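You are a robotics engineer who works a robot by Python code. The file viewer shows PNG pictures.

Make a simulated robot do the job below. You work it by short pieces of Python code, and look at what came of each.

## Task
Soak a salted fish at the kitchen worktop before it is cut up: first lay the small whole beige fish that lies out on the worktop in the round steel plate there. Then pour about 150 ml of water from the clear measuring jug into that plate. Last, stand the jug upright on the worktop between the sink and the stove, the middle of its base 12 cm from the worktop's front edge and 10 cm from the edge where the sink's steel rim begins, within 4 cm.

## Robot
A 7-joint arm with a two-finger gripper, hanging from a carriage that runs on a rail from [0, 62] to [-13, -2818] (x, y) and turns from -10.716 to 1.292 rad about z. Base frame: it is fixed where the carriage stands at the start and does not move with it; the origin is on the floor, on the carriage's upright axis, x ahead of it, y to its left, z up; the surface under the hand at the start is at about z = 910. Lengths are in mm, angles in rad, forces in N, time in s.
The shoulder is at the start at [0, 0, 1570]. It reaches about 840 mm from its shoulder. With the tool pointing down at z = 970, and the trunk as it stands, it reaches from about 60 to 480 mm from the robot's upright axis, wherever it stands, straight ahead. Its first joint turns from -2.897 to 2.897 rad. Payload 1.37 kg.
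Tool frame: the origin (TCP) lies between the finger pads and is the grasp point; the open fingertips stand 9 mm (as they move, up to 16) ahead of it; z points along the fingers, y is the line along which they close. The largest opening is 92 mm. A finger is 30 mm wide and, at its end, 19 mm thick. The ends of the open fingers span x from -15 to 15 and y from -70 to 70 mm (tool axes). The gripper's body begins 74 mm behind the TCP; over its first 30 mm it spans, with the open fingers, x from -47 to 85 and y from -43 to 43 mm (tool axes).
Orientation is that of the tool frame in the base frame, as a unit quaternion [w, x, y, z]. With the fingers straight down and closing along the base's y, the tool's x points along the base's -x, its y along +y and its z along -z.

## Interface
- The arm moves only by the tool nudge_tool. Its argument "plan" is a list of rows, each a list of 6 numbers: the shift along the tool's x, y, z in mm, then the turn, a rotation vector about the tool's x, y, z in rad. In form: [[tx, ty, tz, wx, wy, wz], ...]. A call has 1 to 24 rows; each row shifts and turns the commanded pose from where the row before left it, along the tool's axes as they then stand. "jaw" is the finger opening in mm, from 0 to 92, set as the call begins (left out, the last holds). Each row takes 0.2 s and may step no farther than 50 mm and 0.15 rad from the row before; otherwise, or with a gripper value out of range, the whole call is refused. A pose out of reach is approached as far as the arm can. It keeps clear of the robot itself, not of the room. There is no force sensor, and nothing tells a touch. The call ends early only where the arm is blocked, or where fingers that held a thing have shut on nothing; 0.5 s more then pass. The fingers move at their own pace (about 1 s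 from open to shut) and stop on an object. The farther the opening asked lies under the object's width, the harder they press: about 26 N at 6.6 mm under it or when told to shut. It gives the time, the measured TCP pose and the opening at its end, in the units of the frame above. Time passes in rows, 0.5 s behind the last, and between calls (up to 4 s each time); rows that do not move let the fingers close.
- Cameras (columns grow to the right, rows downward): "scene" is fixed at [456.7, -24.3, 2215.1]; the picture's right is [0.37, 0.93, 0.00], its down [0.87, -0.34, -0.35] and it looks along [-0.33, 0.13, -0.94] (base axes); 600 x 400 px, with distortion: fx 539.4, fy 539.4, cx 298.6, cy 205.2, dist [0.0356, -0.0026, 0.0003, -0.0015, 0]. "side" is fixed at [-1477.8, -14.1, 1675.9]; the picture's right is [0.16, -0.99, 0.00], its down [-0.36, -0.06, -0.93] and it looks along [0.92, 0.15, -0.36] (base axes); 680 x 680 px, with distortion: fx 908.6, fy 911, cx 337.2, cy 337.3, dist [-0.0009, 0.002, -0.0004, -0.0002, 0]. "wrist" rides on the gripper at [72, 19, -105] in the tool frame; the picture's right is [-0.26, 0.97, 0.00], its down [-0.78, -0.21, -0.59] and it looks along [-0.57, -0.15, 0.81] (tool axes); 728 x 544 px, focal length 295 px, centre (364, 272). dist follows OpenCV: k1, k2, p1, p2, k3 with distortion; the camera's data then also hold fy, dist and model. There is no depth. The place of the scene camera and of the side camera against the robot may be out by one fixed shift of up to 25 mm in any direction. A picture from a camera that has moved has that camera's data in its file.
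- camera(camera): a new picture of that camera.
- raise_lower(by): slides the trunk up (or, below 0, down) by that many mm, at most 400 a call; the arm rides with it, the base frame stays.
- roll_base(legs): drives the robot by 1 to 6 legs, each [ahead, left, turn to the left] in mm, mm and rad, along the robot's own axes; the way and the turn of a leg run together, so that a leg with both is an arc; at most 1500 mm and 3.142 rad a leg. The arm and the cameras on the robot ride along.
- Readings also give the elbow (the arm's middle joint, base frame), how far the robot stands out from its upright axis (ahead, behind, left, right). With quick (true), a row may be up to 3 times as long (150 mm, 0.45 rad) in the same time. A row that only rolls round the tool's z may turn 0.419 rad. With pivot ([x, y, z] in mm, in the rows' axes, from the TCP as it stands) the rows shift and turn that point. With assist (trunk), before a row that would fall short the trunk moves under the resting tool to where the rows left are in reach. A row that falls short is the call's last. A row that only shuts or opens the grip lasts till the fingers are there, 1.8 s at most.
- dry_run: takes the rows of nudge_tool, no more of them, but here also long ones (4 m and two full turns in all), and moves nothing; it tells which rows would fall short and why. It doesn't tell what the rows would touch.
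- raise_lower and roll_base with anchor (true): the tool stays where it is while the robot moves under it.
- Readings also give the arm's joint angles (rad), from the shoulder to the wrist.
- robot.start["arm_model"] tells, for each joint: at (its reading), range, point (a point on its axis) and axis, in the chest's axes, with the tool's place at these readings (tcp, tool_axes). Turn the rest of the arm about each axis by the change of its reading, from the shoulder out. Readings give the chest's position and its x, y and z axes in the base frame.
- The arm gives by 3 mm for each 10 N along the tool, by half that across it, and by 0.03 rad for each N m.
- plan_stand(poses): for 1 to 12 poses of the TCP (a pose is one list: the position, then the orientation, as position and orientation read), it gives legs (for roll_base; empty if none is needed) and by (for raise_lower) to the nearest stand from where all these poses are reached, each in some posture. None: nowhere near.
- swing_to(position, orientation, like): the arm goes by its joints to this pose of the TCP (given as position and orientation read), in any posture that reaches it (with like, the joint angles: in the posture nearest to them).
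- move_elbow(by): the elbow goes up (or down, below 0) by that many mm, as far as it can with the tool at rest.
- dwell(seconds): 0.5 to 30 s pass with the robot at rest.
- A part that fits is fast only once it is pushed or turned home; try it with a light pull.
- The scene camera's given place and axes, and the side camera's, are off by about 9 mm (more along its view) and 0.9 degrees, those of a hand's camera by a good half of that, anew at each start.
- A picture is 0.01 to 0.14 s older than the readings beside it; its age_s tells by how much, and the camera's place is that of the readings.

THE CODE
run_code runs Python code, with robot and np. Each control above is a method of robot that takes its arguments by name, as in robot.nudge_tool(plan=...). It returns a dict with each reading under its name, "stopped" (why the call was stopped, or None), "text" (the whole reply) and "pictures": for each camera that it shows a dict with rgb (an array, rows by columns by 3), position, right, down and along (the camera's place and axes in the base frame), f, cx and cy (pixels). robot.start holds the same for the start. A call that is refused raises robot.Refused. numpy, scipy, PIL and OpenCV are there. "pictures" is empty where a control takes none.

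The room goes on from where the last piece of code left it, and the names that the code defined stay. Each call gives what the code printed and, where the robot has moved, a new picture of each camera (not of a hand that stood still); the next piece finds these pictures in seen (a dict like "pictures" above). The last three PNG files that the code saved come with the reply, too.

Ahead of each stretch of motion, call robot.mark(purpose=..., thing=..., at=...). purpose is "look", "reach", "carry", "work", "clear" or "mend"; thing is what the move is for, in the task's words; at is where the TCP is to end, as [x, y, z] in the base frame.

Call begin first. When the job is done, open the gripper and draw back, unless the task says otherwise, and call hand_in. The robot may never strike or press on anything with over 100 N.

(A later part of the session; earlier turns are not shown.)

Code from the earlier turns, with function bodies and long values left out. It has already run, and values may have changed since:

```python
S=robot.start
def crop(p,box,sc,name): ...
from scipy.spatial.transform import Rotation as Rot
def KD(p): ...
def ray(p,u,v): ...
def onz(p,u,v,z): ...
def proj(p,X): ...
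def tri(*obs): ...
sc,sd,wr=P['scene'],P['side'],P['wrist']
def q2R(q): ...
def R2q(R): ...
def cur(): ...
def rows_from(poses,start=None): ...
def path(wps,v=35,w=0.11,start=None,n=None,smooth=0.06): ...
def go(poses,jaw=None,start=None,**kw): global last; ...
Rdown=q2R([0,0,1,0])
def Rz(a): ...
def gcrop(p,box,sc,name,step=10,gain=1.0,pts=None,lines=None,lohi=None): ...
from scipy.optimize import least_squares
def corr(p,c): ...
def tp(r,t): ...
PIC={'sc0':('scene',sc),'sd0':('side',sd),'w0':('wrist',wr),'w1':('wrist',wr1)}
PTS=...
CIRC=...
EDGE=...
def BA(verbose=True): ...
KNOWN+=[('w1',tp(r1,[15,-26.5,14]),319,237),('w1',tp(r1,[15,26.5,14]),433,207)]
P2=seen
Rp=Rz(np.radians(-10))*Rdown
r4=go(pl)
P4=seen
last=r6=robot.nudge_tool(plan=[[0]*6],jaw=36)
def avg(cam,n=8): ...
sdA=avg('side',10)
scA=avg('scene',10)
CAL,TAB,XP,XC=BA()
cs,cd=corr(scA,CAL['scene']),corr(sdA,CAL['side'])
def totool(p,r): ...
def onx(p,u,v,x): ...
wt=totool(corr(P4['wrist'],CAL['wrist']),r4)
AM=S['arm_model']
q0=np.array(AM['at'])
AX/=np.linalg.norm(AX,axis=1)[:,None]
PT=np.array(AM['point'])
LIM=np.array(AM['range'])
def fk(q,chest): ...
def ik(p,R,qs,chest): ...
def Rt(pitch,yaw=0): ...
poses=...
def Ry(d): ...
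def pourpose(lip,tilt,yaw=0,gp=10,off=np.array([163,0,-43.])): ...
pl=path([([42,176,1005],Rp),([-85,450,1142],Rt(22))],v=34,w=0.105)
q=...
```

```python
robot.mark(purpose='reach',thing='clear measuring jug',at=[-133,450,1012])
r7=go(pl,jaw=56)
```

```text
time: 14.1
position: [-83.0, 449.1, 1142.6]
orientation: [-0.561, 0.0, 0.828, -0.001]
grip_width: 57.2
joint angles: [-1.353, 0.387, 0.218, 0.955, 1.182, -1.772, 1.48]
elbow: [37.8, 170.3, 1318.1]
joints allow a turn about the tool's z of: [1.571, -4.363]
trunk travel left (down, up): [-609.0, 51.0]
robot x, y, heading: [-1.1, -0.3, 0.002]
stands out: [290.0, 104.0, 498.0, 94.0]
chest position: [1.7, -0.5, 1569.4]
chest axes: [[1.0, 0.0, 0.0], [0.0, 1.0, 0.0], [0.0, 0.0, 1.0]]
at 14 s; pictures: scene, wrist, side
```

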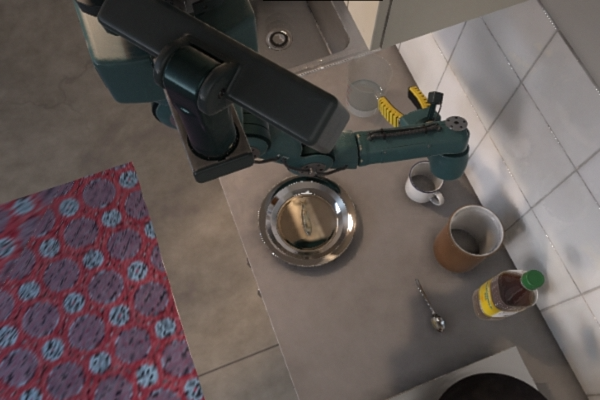

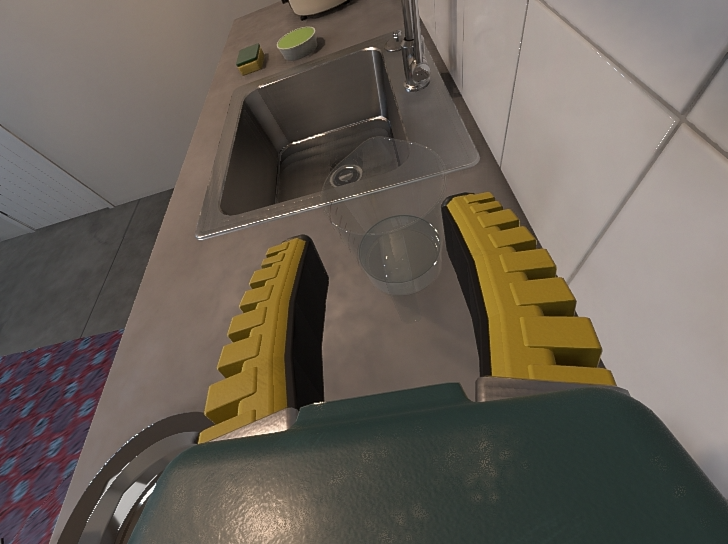

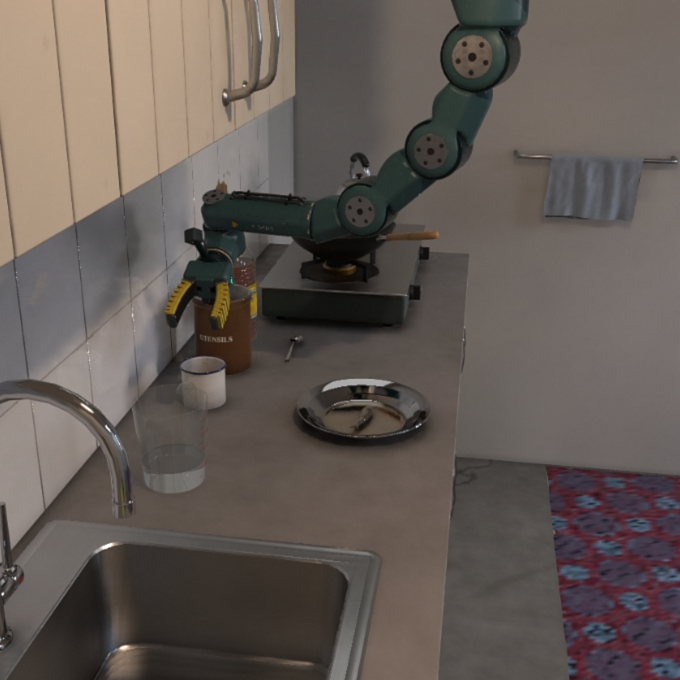

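```python
P7=seen
w7=avg('wrist',8); sd7=avg('side',6); sc7=avg('scene',6)
cw=corr(w7,CAL['wrist'])
def circ(c,n=48):
    a=np.linspace(0,2*np.pi,n+1); return np.c_[c[0]+c[3]*np.cos(a),c[1]+c[3]*np.sin(a),np.full(n+1,c[2])]
gcrop(w7,(305,125,465,335),6,'a.png',lohi=(55,135))
gcrop(w7,(305,125,465,335),6,'b.png',lohi=(55,135),pts=np.concatenate([proj(cw,circ(XC[k],24)) for k in('wat','wbot','rim')]),lines=[proj(cw,[[-175,y,1042],[-140,y,1038],[-143,y,948]]) for y in(439,461)])
gcrop(w7,(140,130,500,270),3.5,'c.png',gain=1.5,step=20)
```

```text
wrist noise 3.8631997 None
side noise 0.68864405 None
scene noise 0.7170149 None
at 14 s; pictures: a.png, b.png, c.png
```

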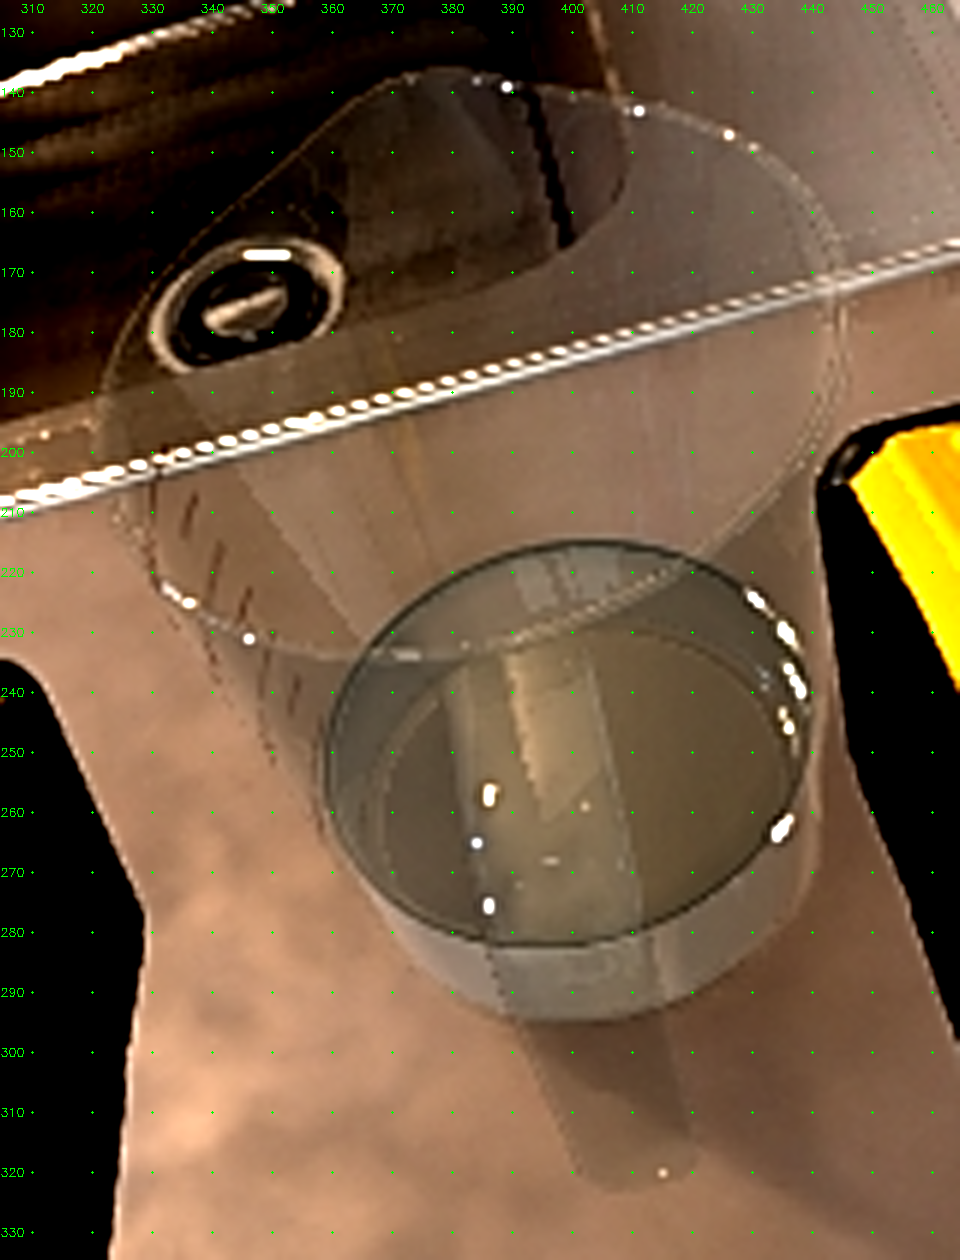

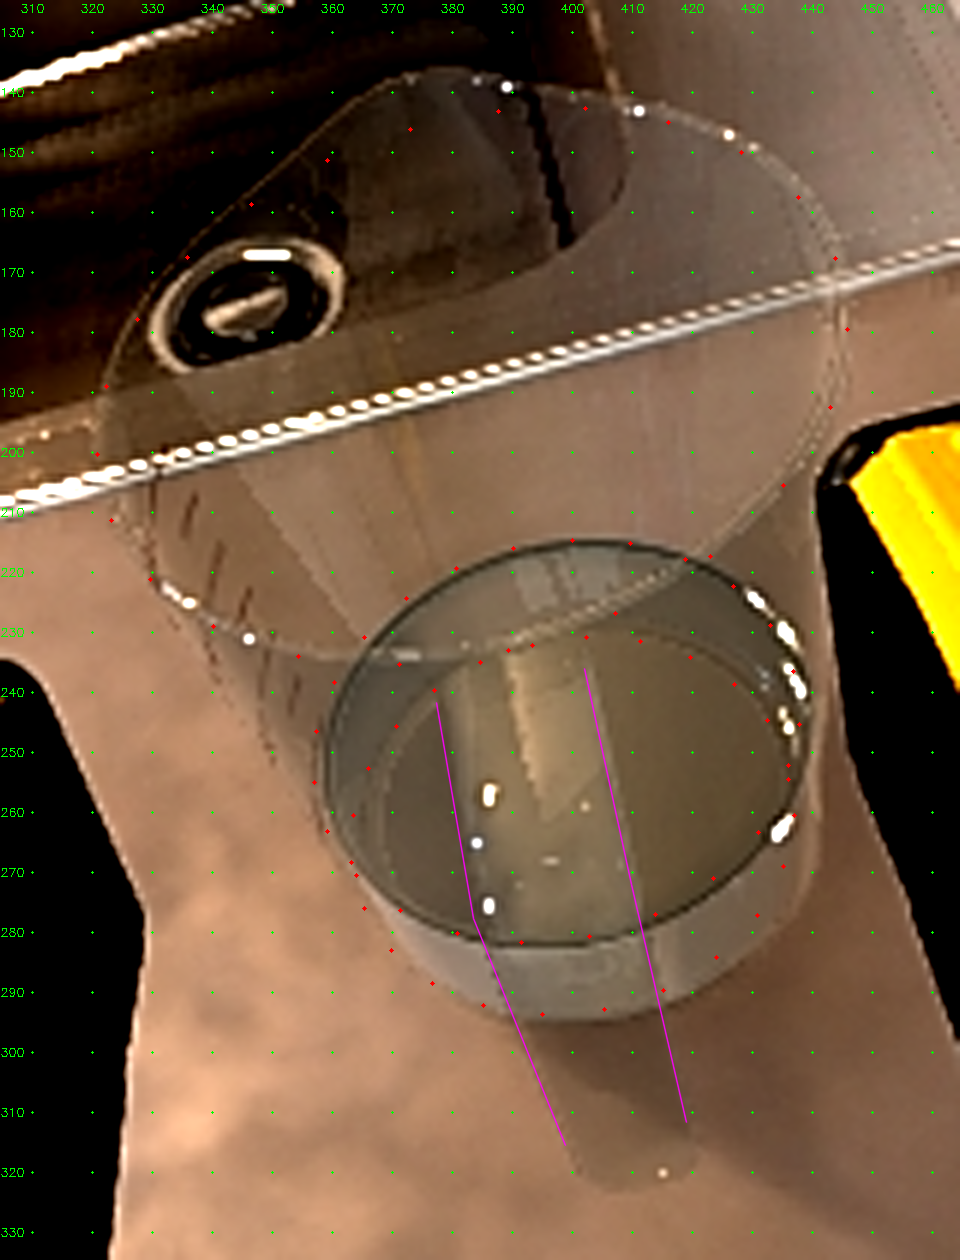

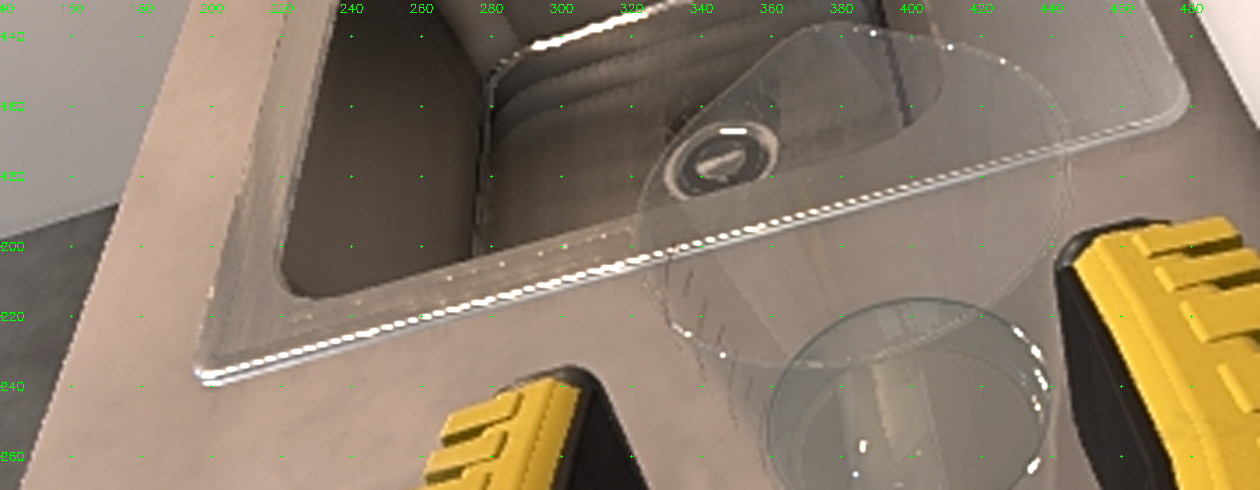

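```python
print('sink',[onz(cw,u,v,910) for u,v in[(203,240),(260,223.3),(320,207.3),(400,185.6),(460,168.7)]])
print('edge',[onz(cw,u,v,910) for u,v in[(173.5,187),(147,266),(196,130),(123,331),(51,541)]])
robot.mark(purpose='reach',thing='clear measuring jug',at=[-133,451,1012])
last=r8=robot.raise_lower(by=-110); print(last['text'])
```

```text
sink [array([-372.373,  115.68 ,  910.   ]), array([-376.707,  227.019,  910.   ]), array([-377.346,  337.473,  910.   ]), array([-378.947,  474.004,  910.   ]), array([-381.413,  569.577,  910.   ])]
edge [array([-553.393,    2.582,  910.   ]), array([-344.414,    7.926,  910.   ]), array([-764.392,    8.292,  910.   ]), array([-221.623,    6.64 ,  910.   ]), array([ 26.395,  12.039, 910.   ])]
time: 15.9
position: [-82.9, 450.9, 1031.2]
orientation: [-0.561, 0.0, 0.828, -0.001]
grip_width: 57.2
joint angles: [-1.351, 0.414, 0.152, 1.005, 1.183, -1.775, 1.489]
elbow: [37.0, 171.5, 1205.8]
trunk travel left (down, up): [-499.0, 161.0]
robot x, y, heading: [-1.1, -0.3, 0.002]
stands out: [290.0, 103.0, 499.0, 94.0]
chest position: [0.1, -0.6, 1460.6]
chest axes: [[1.0, 0.0, 0.0], [0.0, 1.0, -0.0001], [0.0, 0.0001, 1.0]]
at 16 s; pictures: scene, wrist, side
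```

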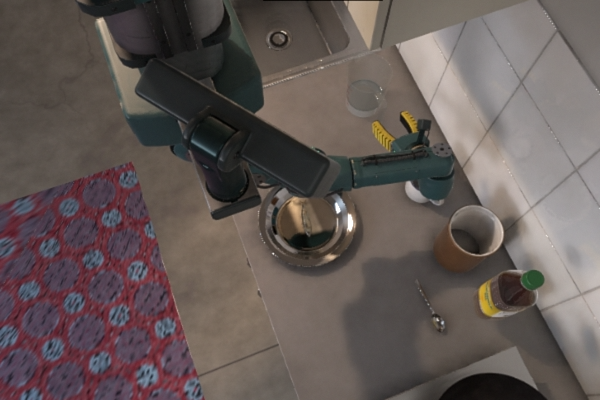

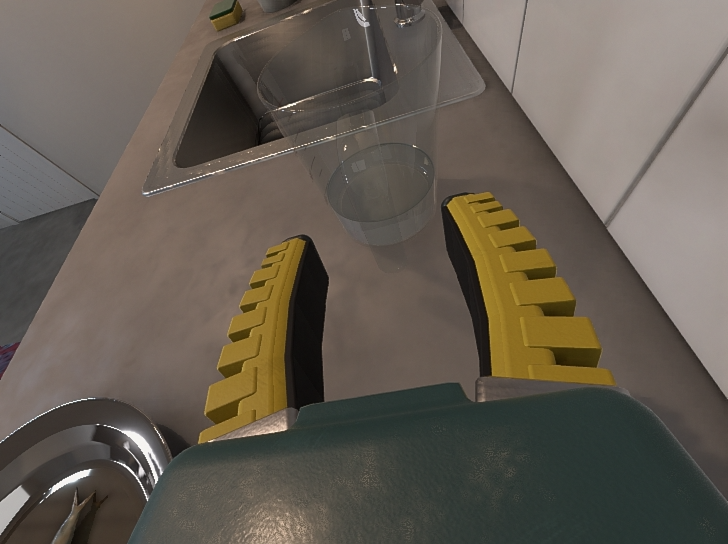

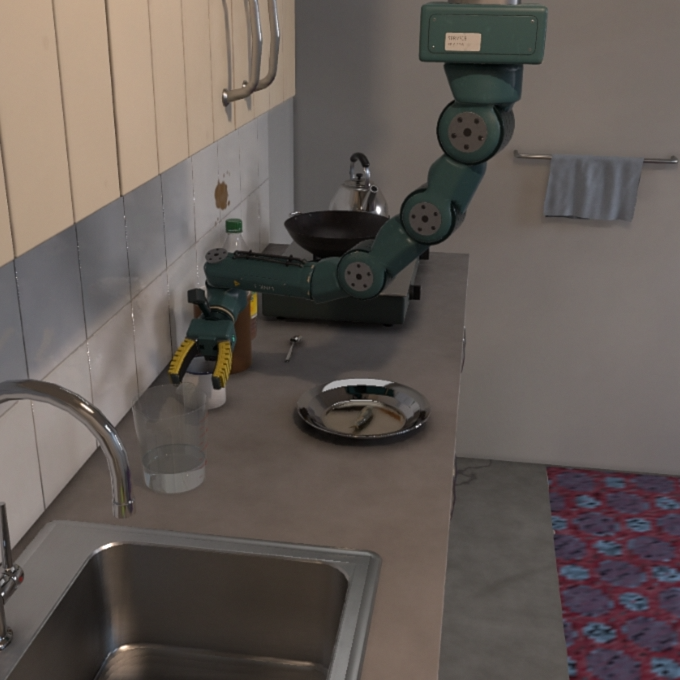

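```python
P8=seen
w8=avg('wrist',12); sd8=avg('side',6); sc8=avg('scene',6)
cw8=corr(w8,CAL['wrist'])
gcrop(w8,(300,95,450,285),7,'a.png',lohi=(60,135))
gcrop(w8,(245,0,455,150),6,'b.png',lohi=(20,150))
gcrop(w8,(245,0,455,290),4,'c.png',lohi=(30,150),step=20,pts=np.concatenate([proj(cw8,circ(XC[k],24)) for k in('wat','wbot','rim')]),lines=[proj(cw8,[[-175,y,1042],[-140,y,1038],[-143,y,948]]) for y in(440,462)])
```

```text
wrist noise 4.1122293 None
side noise 0.68841594 None
scene noise 0.71759015 None
at 16 s; pictures: a.png, b.png, c.png
```

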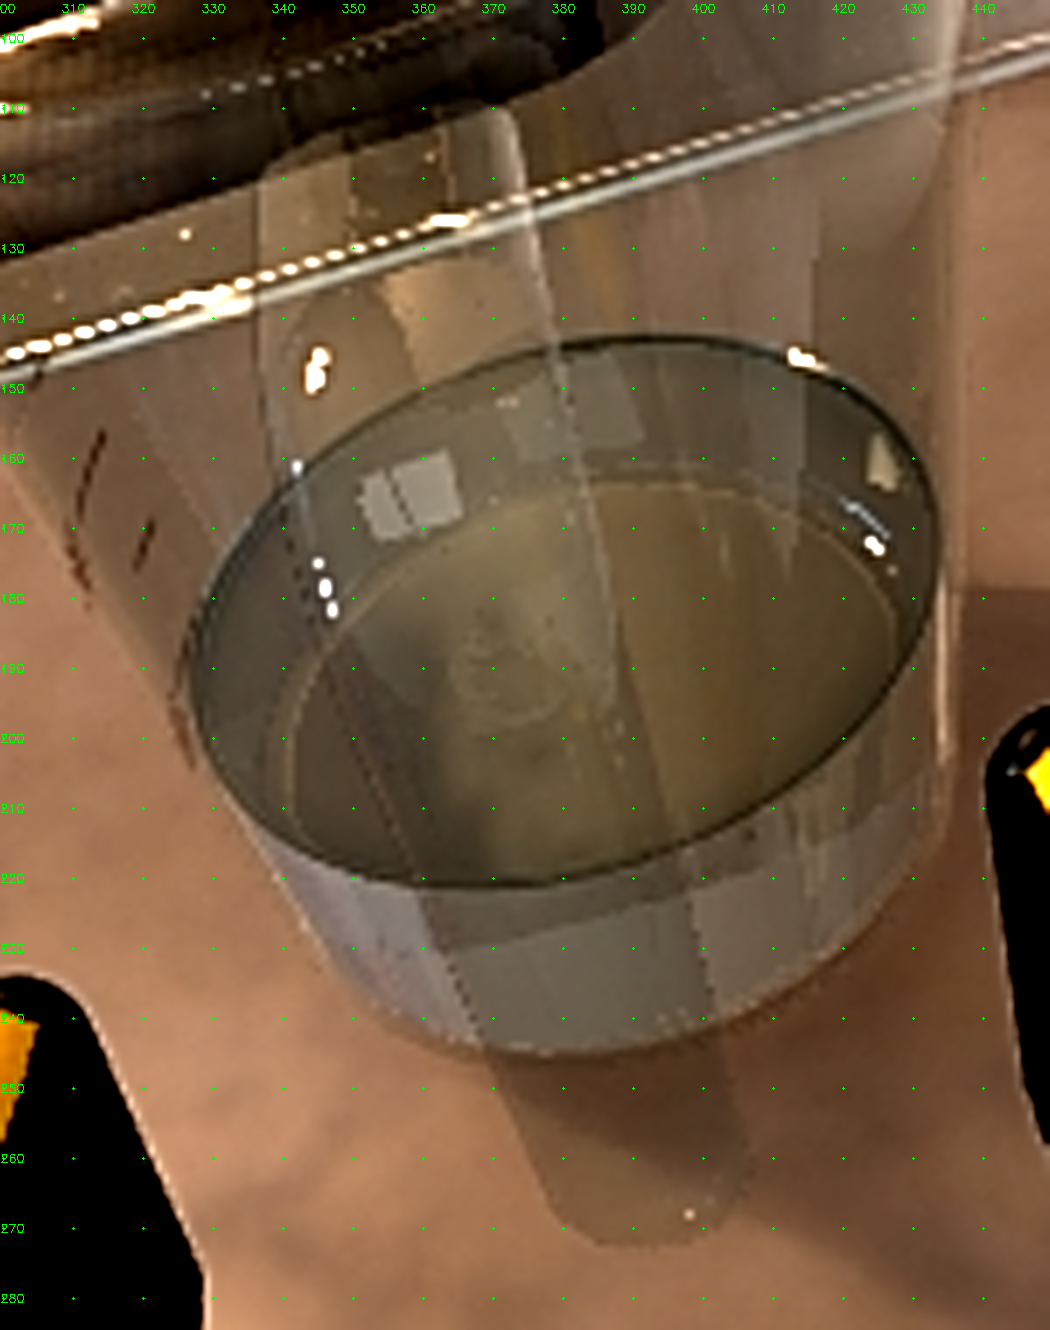

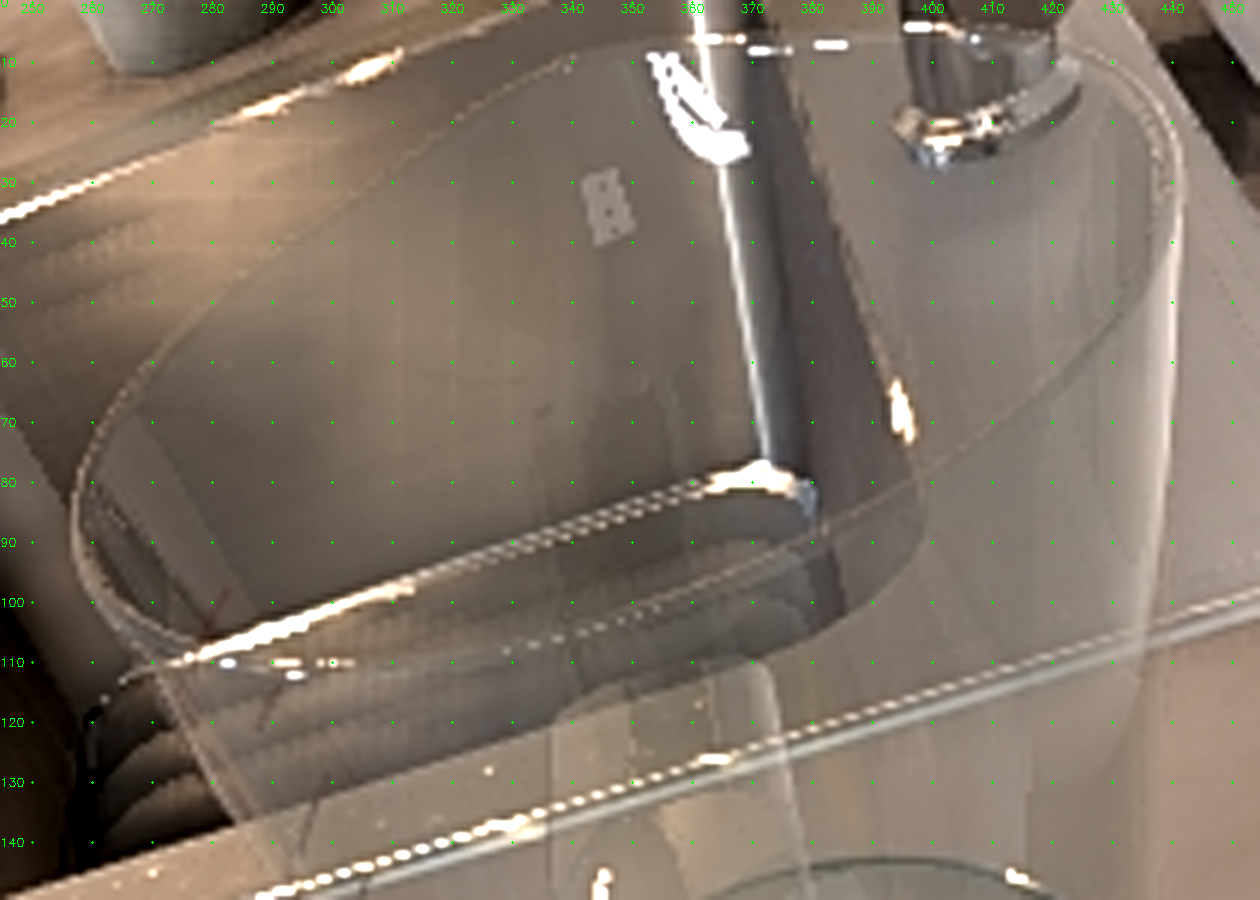

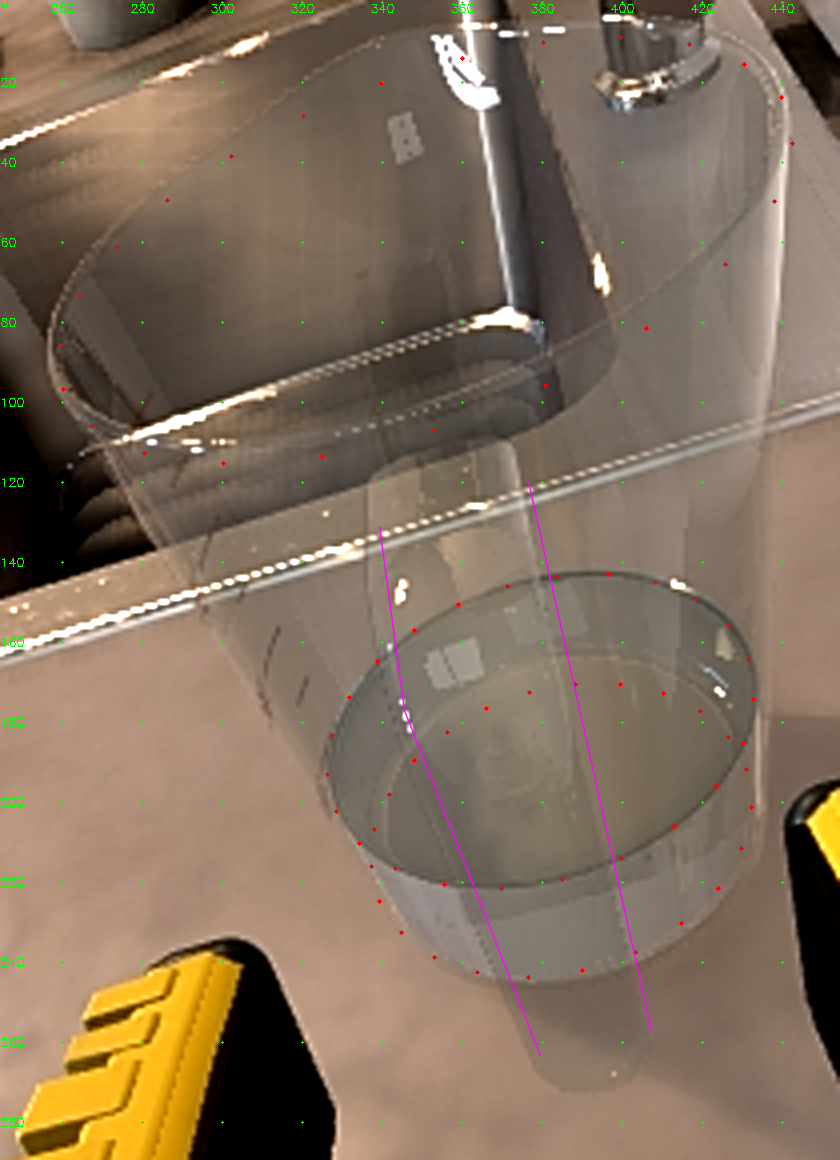

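```python
PIC['w7']=('wrist',w7);PIC['w8']=('wrist',w8)
CIRC['wat'][1].extend([('w7',u,v) for u,v in[(358.8,252),(370,227.5),(402,214.3),(420,218),(439.5,246),(430,269.5),(396,282.3),(370,274.5)]]+[('w8',u,v) for u,v in[(326.3,192),(335,169),(360,150.3),(393,142.6),(422,150),(434,171),(425,194.5),(400,213.8),(367,221.3),(340,214.8)]])
CIRC['wbot'][1].extend([('w7',u,v) for u,v in[(399,294.7),(380,289.5),(420,289.8),(430,283)]]+[('w8',u,v) for u,v in[(379,245),(360,241),(400,241),(420,229),(350,234.5)]])
CIRC['rim'][1].extend([('w7',u,v) for u,v in[(320.8,198),(446.2,182),(440,158.5),(330,220.5),(366,235),(400,229),(430,211),(330,173.5)]]+[('w8',u,v) for u,v in[(256.5,87),(442,30),(430,9.5),(294,112.3),(350,103.5),(400,79),(430,52.5),(270,60)]])
CIRC['pl1'][1].extend([('w8',u,v) for u,v in[(100,398),(50,410),(140,411),(5,437)]])
EDGE+=[('w7',173.5,187),('w7',147,266),('w7',123,331),('w7',51,541),('w8',98,198),('w8',21,342)]
PTS['drain']=[('w7',345.5,176),('sc0',278.6,38.6)]
gcrop(sd8,(160,280,260,400),9,'a.png',gain=1.8)
gcrop(sc8,(360,100,470,215),9,'b.png',gain=1.6)
def BA2(verbose=True):
    names=list(PTS); cn=list(CIRC); wk=[k for k in PIC if k[0]=='w']
    x0=np.r_[np.concatenate([CAL[c]*[1,1,1,1000,1000,1000] for c in('scene','side','wrist')]),TAB,np.zeros(3)]
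    x0=np.r_[x0,np.concatenate([tri(*[(corr(PIC[k][1],CAL[PIC[k][0]]),u,v) for k,u,v in PTS[n]])[0] for n in names]),np.concatenate([XC.get(c,CIRC[c][0]) for c in cn]),np.zeros(6*len(wk))]
    sc_=np.array([1,1,1,.001,.001,.001]); a=24+3*len(names); b=a+4*len(cn)
    def unp(x):
        C={'scene':x[:6]*sc_,'side':x[6:12]*sc_,'wrist':x[12:18]*sc_}; W=dict(zip(wk,x[b:].reshape(-1,6)*sc_))
        Q={k:corr(p,C[c]+W.get(k,0)) for k,(c,p) in PIC.items()}
        return C,x[18:21],x[21:24],x[24:a].reshape(-1,3),x[a:b].reshape(-1,4),W,Q
    def curve_d(q,X1,X2,u,v):
        a,b=proj(q,[X1,X2]); t=(b-a)/np.linalg.norm(b-a); return t[0]*(v-a[1])-t[1]*(u-a[0])
    def res(x):
        C,(zt,ye,sl),sh,X,CC,W,Q=unp(x); r=[]
        for k,c in(('sc0','scene'),('sd0','side')):
            p=PIC[k][1];B=np.stack([p['right'],p['down'],p['along']],1)
            r+=list((C[c][:3]-B.T@sh)/[5,5,9])+list(C[c][3:]/0.009)
        for w in W.values(): r+=list(w/[.8,.8,.8,.002,.002,.002])
        r+=list(sh/11)+list(C['wrist'][:3]/[4,4,4])+list(C['wrist'][3:]/0.006)+[(zt-910)/1,sl/0.02]
        for n,Xi in zip(names,X):
            for k,u,v in PTS[n]: r+=list((proj(Q[k],Xi)[0]-[u,v])/(1.2 if k[0]=='w' else .7))
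        r+=[(X[0][2]-zt-5)/2,(X[1][2]-zt-5)/2,(X[4][2]-zt-2)/2]
        for k,Xk,u,v in KNOWN: r+=list((proj(Q[k],Xk)[0]-[u,v])/(2 if k[0]=='w' else .9))
        for c,(cx,cy,cz,R) in zip(cn,CC):
            for k,u,v in CIRC[c][1]:
                h=onz(Q[k],u,v,cz);a_=np.arctan2(h[1]-cy,h[0]-cx)
                r.append(curve_d(Q[k],[cx+R*np.cos(a_),cy+R*np.sin(a_),cz],[cx+R*np.cos(a_+.01),cy+R*np.sin(a_+.01),cz],u,v)/((1.5 if c[0]=='p' else .6) if k[0]=='w' else .5))
        for k,u,v in EDGE:
            h=onz(Q[k],u,v,zt); r.append(curve_d(Q[k],[h[0],ye+sl*h[0],zt],[h[0]+10,ye+sl*(h[0]+10),zt],u,v)/(1.5 if k[0]=='w' else .8))
        return np.array(r)
    s=least_squares(res,x0,loss='soft_l1',x_scale='jac',max_nfev=25); C,T,sh,X,CC,W,Q=unp(s.x)
    if verbose:
        print(C,'\nzt,ye,sl',T,'rms',np.sqrt(np.mean(s.fun**2)),np.abs(s.fun).max()); print(W)
        print(dict(zip(names,X))); print(dict(zip(cn,CC)))
    return C,T,dict(zip(names,X)),dict(zip(cn,CC)),Q
CAL,TAB,XP,XC,Q=BA2()
def ony(p,u,v,y):
    o,d=ray(p,u,v); return o+d*(y-o[1])/d[1]
print('bottom hl',tri((Q['w7'],415,320),(Q['w8'],398,268)))
print('bottom',tri((Q['w7'],411,323),(Q['w8'],394,272.3),(Q['sd0'],191.5,437)))
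for x in(-147,-141,-135):
    print(x,'w8',[onx(Q['w8'],u,v,x) for u,v in[(350,200),(388,189),(362,230),(398,220),(376,262),(405,254)]])
    print(x,'w7',[onx(Q['w7'],u,v,x) for u,v in[(388,290),(413.5,283),(400,317),(420.5,311.5)]])
    print(x,'sd',[onx(Q['sd0'],u,v,x) for u,v in[(183.7,412),(196.6,402),(185.5,432),(197.7,430)]])
```

```text
{'scene': array([ 7.008, -7.387, -9.704,  0.001,  0.003, -0.007]), 'side': array([ -6.569, -13.255,   2.537,  -0.011,   0.007,  -0.01 ]), 'wrist': array([-6.817,  0.984,  1.141, -0.006, -0.006,  0.006])} 
zt,ye,sl [909.511   0.497   0.004] rms 0.6875062188599839 2.7977540484591774
{'w0': array([0.693, 0.037, 0.081, 0.   , 0.001, 0.001]), 'w1': array([-0.542, -0.23 , -0.347,  0.   , -0.   , -0.001]), 'w2': array([-0.485, -0.242,  0.101,  0.   , -0.   , -0.   ]), 'w4': array([ 0.007,  0.358, -0.009, -0.   ,  0.   ,  0.   ]), 'w7': array([-0.185, -0.218, -0.236, -0.   , -0.001,  0.001]), 'w8': array([ 0.423,  0.371,  0.488, -0.   , -0.   , -0.   ])}
{'nose': array([326.661, 103.745, 915.719]), 'fork': array([270.666, 171.973, 915.017]), 'tip1': array([254.848, 175.462, 915.807]), 'tip2': array([270.417, 188.534, 916.373]), 'spoon': array([280.549, 372.198, 911.649]), 'mug': array([ 64.359, 487.722, 986.451]), 'crock': array([ 249.924,  500.575, 1067.22 ]), 'cab': array([  -8.04 ,  291.576, 1499.931]), 'drain': array([-636.308,  345.92 ,  750.63 ])}
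{'pl0': array([ 67.847, 235.208, 937.436, 125.018]), 'pl1': array([ 43.789, 174.279, 936.99 , 124.819]), 'wat': array([-230.49 ,  450.841,  951.604,   50.088]), 'wbot': array([-230.021,  451.06 ,  914.661,   47.611]), 'rim': array([-228.748,  451.211, 1055.987,   59.26 ])}
bottom hl (array([-134.219,  453.16 ,  946.636]), [0.1, 0.1])
bottom (array([-135.133,  449.253,  939.853]), [1.3, 0.4, 1.4])
-147 w8 [array([-147.   ,  436.297, 1013.094]), array([-147.   ,  459.831, 1013.682]), array([-147.   ,  436.001,  983.987]), array([-147.   ,  461.234,  984.969]), array([-147.   ,  436.487,  942.312]), array([-147.   ,  460.303,  944.123])]
-147 w7 [array([-147.   ,  435.985, 1000.891]), array([-147.   ,  460.703, 1003.934]), array([-147.   ,  436.9  ,  932.161]), array([-147.   ,  460.781,  936.328])]
-147 sd [array([-147.   ,  458.08 ,  992.851]), array([-147.   ,  434.468, 1013.686]), array([-147.   ,  456.895,  954.94 ]), array([-147.   ,  435.029,  960.834])]
-141 w8 [array([-141.   ,  437.542, 1018.69 ]), array([-141.   ,  460.006, 1019.251]), array([-141.   ,  437.26 ,  990.906]), array([-141.   ,  461.346,  991.843]), array([-141.   ,  437.723,  951.125]), array([-141.   ,  460.457,  952.854])]
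-141 w7 [array([-141.   ,  437.222, 1011.936]), array([-141.   ,  460.826, 1014.842]), array([-141.   ,  438.096,  946.305]), array([-141.   ,  460.901,  950.284])]
-141 sd [array([-141.   ,  460.184,  989.706]), array([-141.   ,  436.465, 1010.635]), array([-141.   ,  458.993,  951.623]), array([-141.   ,  437.029,  957.544])]
-135 w8 [array([-135.   ,  438.787, 1024.286]), array([-135.   ,  460.182, 1024.821]), array([-135.   ,  438.518,  997.824]), array([-135.   ,  461.457,  998.717]), array([-135.   ,  438.959,  959.938]), array([-135.   ,  460.611,  961.584])]
-135 w7 [array([-135.   ,  438.46 , 1022.981]), array([-135.   ,  460.949, 1025.749]), array([-135.   ,  439.293,  960.448]), array([-135.   ,  461.021,  964.24 ])]
-135 sd [array([-135.   ,  462.288,  986.56 ]), array([-135.   ,  438.462, 1007.584]), array([-135.   ,  461.092,  948.306]), array([-135.   ,  439.029,  954.253])]
at 16 s; pictures: a.png, b.png
```

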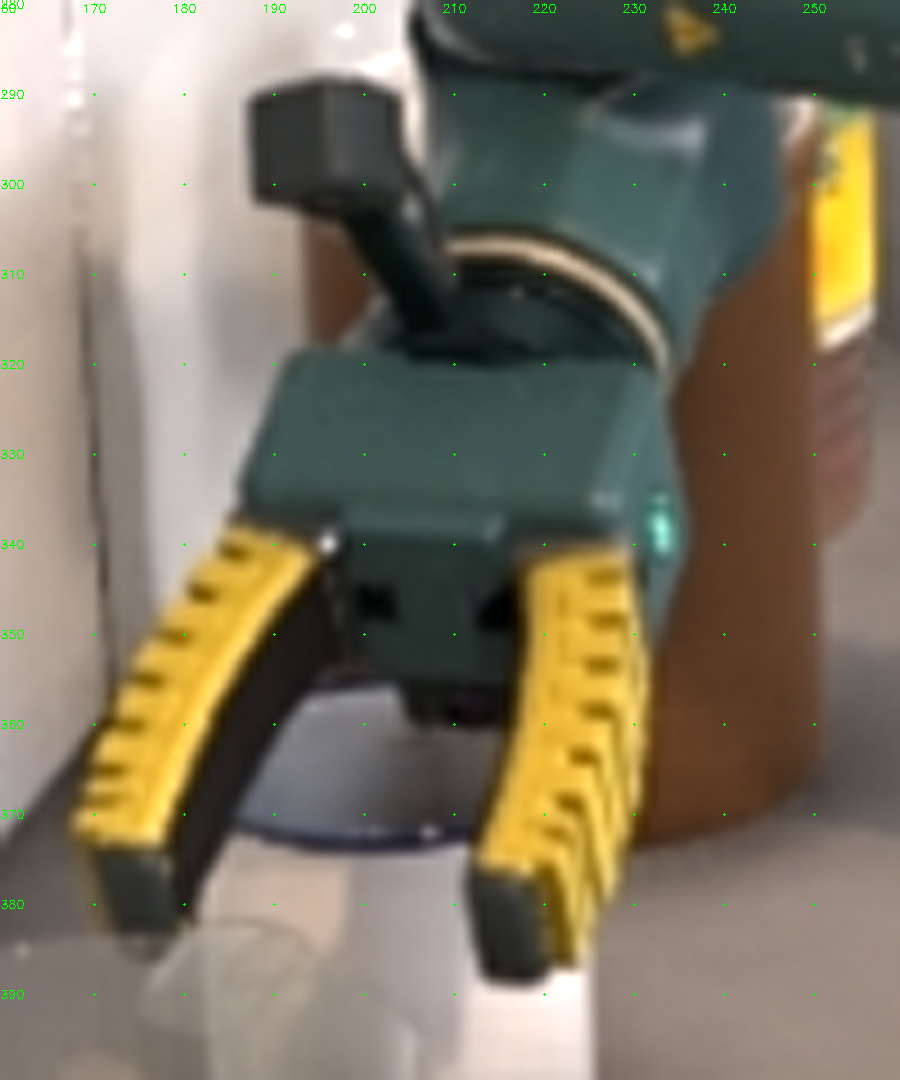

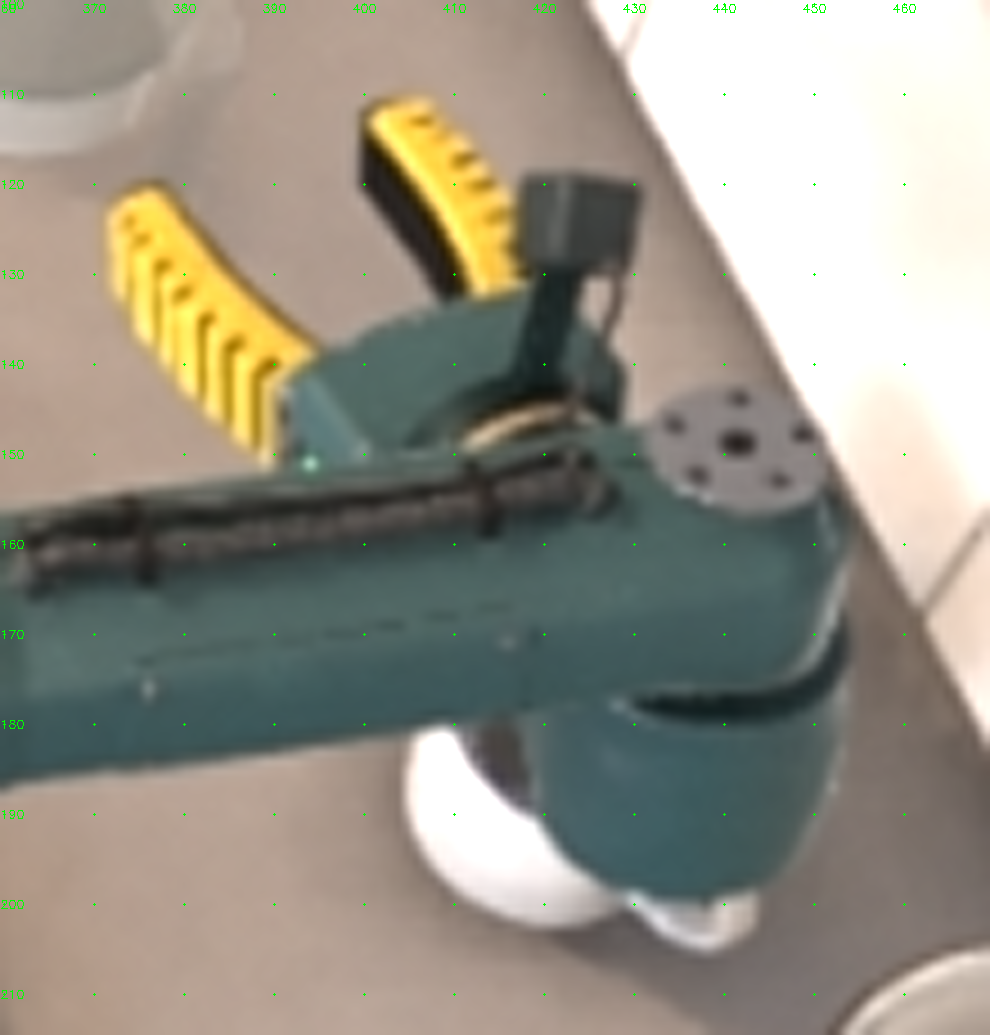

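```python
_,_,J=fk(S['joint angles'],S['chest position'])
for L in(25,30,35,40,45): print(L,proj(Q['sc0'],J[5]+L*AX[5]))
gcrop(sc,(335,170,400,245),12,'a.png',gain=1.8,pts=[proj(Q['sc0'],J[5]+L*AX[5]+33*(np.cos(a)*np.array([0,0,1])+np.sin(a)*np.cross(AX[5],[0,0,1])))[0] for L in(-33,35) for a in np.linspace(0,6.28,20)])
GP=np.array([-137.5,449.8,1010]); RG=Rt(10,-0.7)
pl=path([(GP,RG)],v=13,w=0.05)
print(len(pl),robot.dry_run(plan=rows_from(pl))['text'])
q=np.array(last['joint angles'])
for p,R in pl:
    q,e=ik(p,R,q,last['chest position']); _,_,J=fk(q,last['chest position'])
    ax6=R.apply(Rot.from_euler('z',-q[6]).apply([-1,0,0])) 
    print(p,q,round(e,1),J[5])
```

```text
25 [[369.418 218.122]]
30 [[369.629 220.512]]
35 [[369.841 222.91 ]]
40 [[370.053 225.315]]
45 [[370.267 227.729]]
7 every row is in reach
[ -86.007  450.837 1029.993] [-1.355  0.425  0.142  0.989  1.192 -1.767  1.479] 0.0 [ 122.051  451.033 1110.246]
[ -93.554  450.685 1027.063] [-1.363  0.437  0.124  0.965  1.216 -1.75   1.459] 0.0 [ 116.698  450.462 1101.383]
[-104.651  450.462 1022.754] [-1.375  0.46   0.096  0.924  1.253 -1.726  1.426] 0.0 [ 108.515  449.617 1088.241]
[-115.749  450.238 1018.446] [-1.389  0.491  0.062  0.874  1.29  -1.702  1.386] 0.0 [  99.96   448.771 1074.985]
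[-126.846  450.015 1014.137] [-1.403  0.534  0.02   0.813  1.327 -1.679  1.337] 0.0 [  91.028  447.922 1061.631]
[-134.393  449.863 1011.207] [-1.413  0.575 -0.015  0.76   1.353 -1.664  1.295] 0.0 [  84.736  447.346 1052.501]
[-137.5  449.8 1010. ] [-1.417  0.596 -0.033  0.733  1.364 -1.658  1.274] 0.0 [  82.095  447.112 1048.728]
at 16 s; pictures: scene, wrist, side, a.png
```

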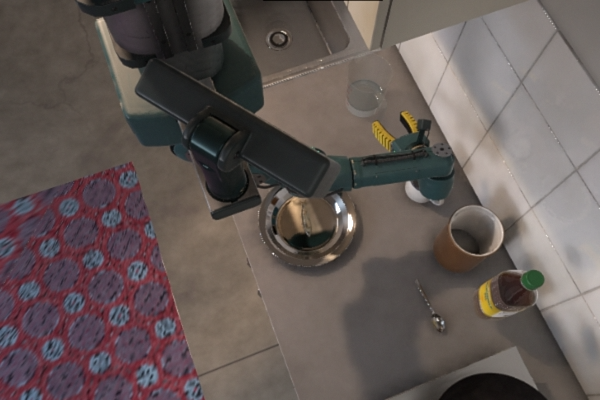

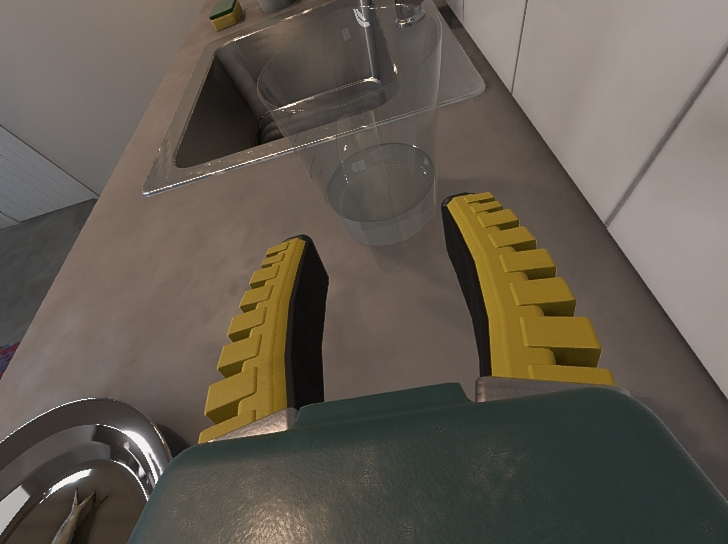

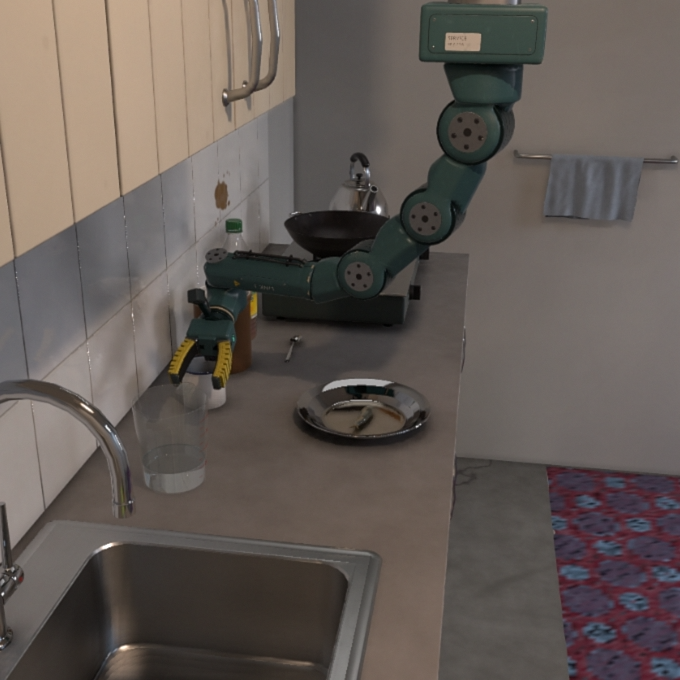

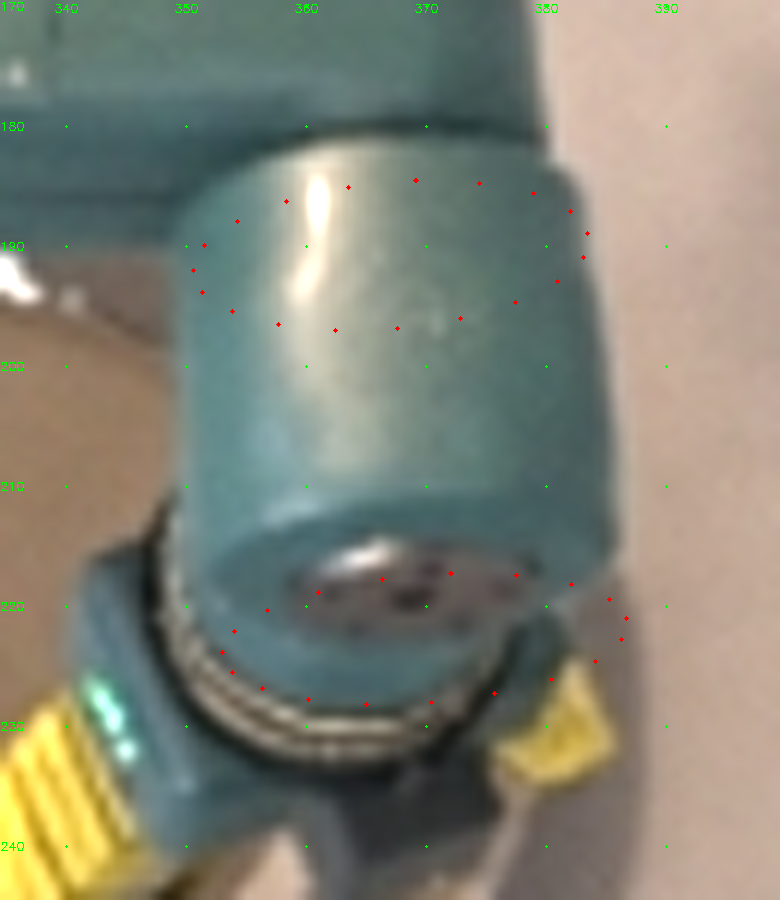

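```python
GP=np.array([-137.5,449.8,1011]); RG=Rt(8,-0.7)
robot.mark(purpose='reach',thing='clear measuring jug',at=GP.tolist())
r9=go(path([(GP,RG)],v=13,w=0.05),jaw=46)
```

```text
time: 17.7
position: [-138.9, 449.3, 1010.3]
orientation: [-0.656, 0.006, 0.755, 0.003]
grip_width: 46.5
joint angles: [-1.41, 0.648, -0.068, 0.665, 1.393, -1.665, 1.229]
elbow: [33.4, 206.7, 1223.6]
joints allow a turn about the tool's z of: [1.92, -4.189]
trunk travel left (down, up): [-499.0, 161.0]
robot x, y, heading: [-1.1, -0.3, 0.002]
stands out: [290.0, 157.0, 506.0, 94.0]
chest position: [0.1, -0.7, 1460.5]
chest axes: [[1.0, 0.0, 0.0], [0.0, 1.0, -0.0001], [0.0, 0.0001, 1.0]]
at 18 s; pictures: scene, wrist, side
```

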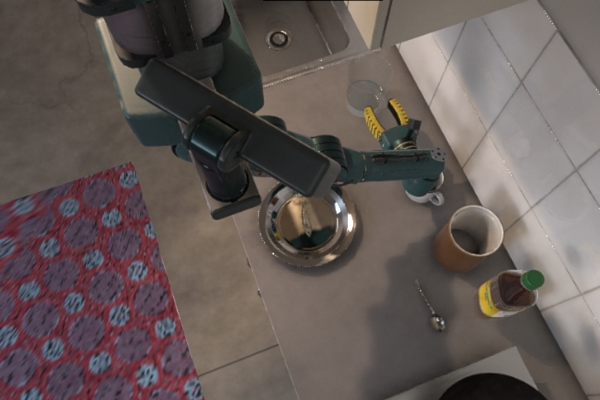

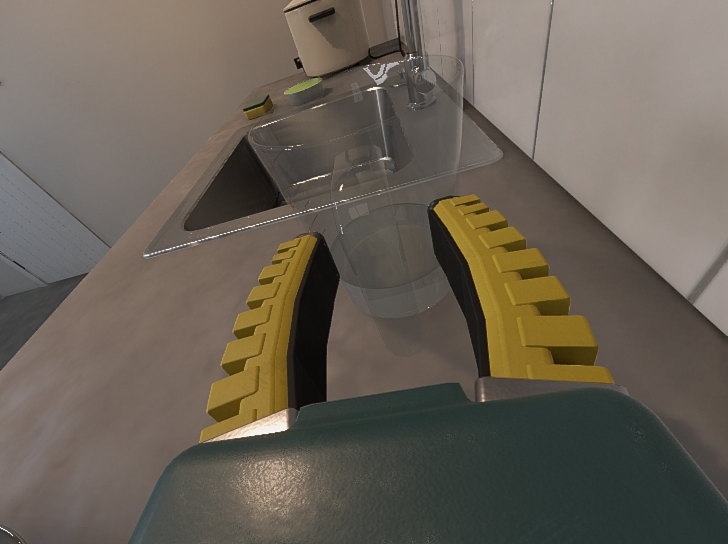

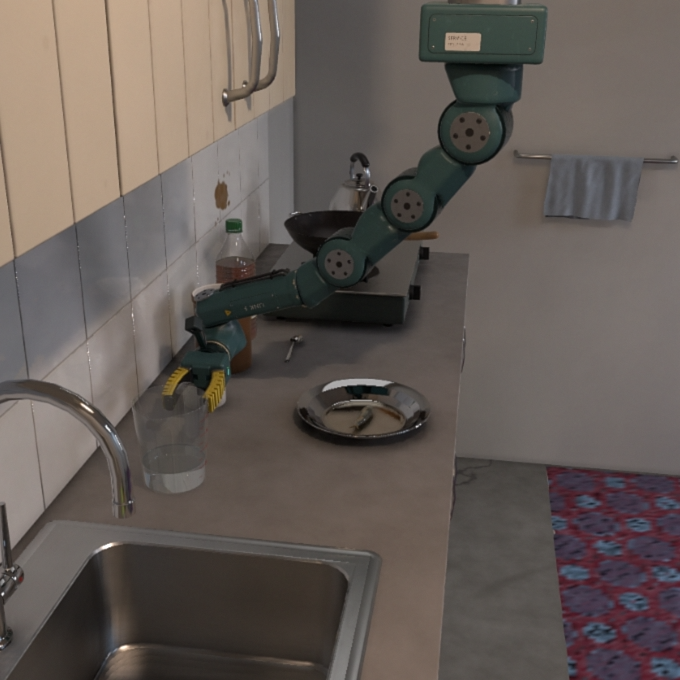

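```python
P9=seen
w9=avg('wrist',10)
last=r10=robot.nudge_tool(plan=[[0]*6],jaw=0); print(last['text'])
w10=avg('wrist',10)
gcrop(w9,(235,40,485,370),3.5,'a.png',lohi=(30,150),step=20)
gcrop(w10,(235,40,485,370),3.5,'b.png',lohi=(30,150),step=20)
```

```text
wrist noise 3.8855538 None
time: 18.5
position: [-139.4, 449.3, 1010.5]
orientation: [-0.656, 0.005, 0.755, 0.004]
grip_width: 4.4
joint angles: [-1.41, 0.639, -0.061, 0.674, 1.393, -1.665, 1.232]
elbow: [32.7, 207.3, 1222.1]
joints allow a turn about the tool's z of: [1.92, -4.189]
trunk travel left (down, up): [-499.0, 161.0]
robot x, y, heading: [-1.1, -0.3, 0.002]
stands out: [290.0, 154.0, 505.0, 94.0]
chest position: [-0.0, -0.6, 1460.5]
chest axes: [[1.0, 0.0, -0.0001], [0.0, 1.0, 0.0], [0.0001, 0.0, 1.0]]
wrist noise 2.6041267 None
at 18 s; pictures: scene, wrist, side, a.png, b.png
```

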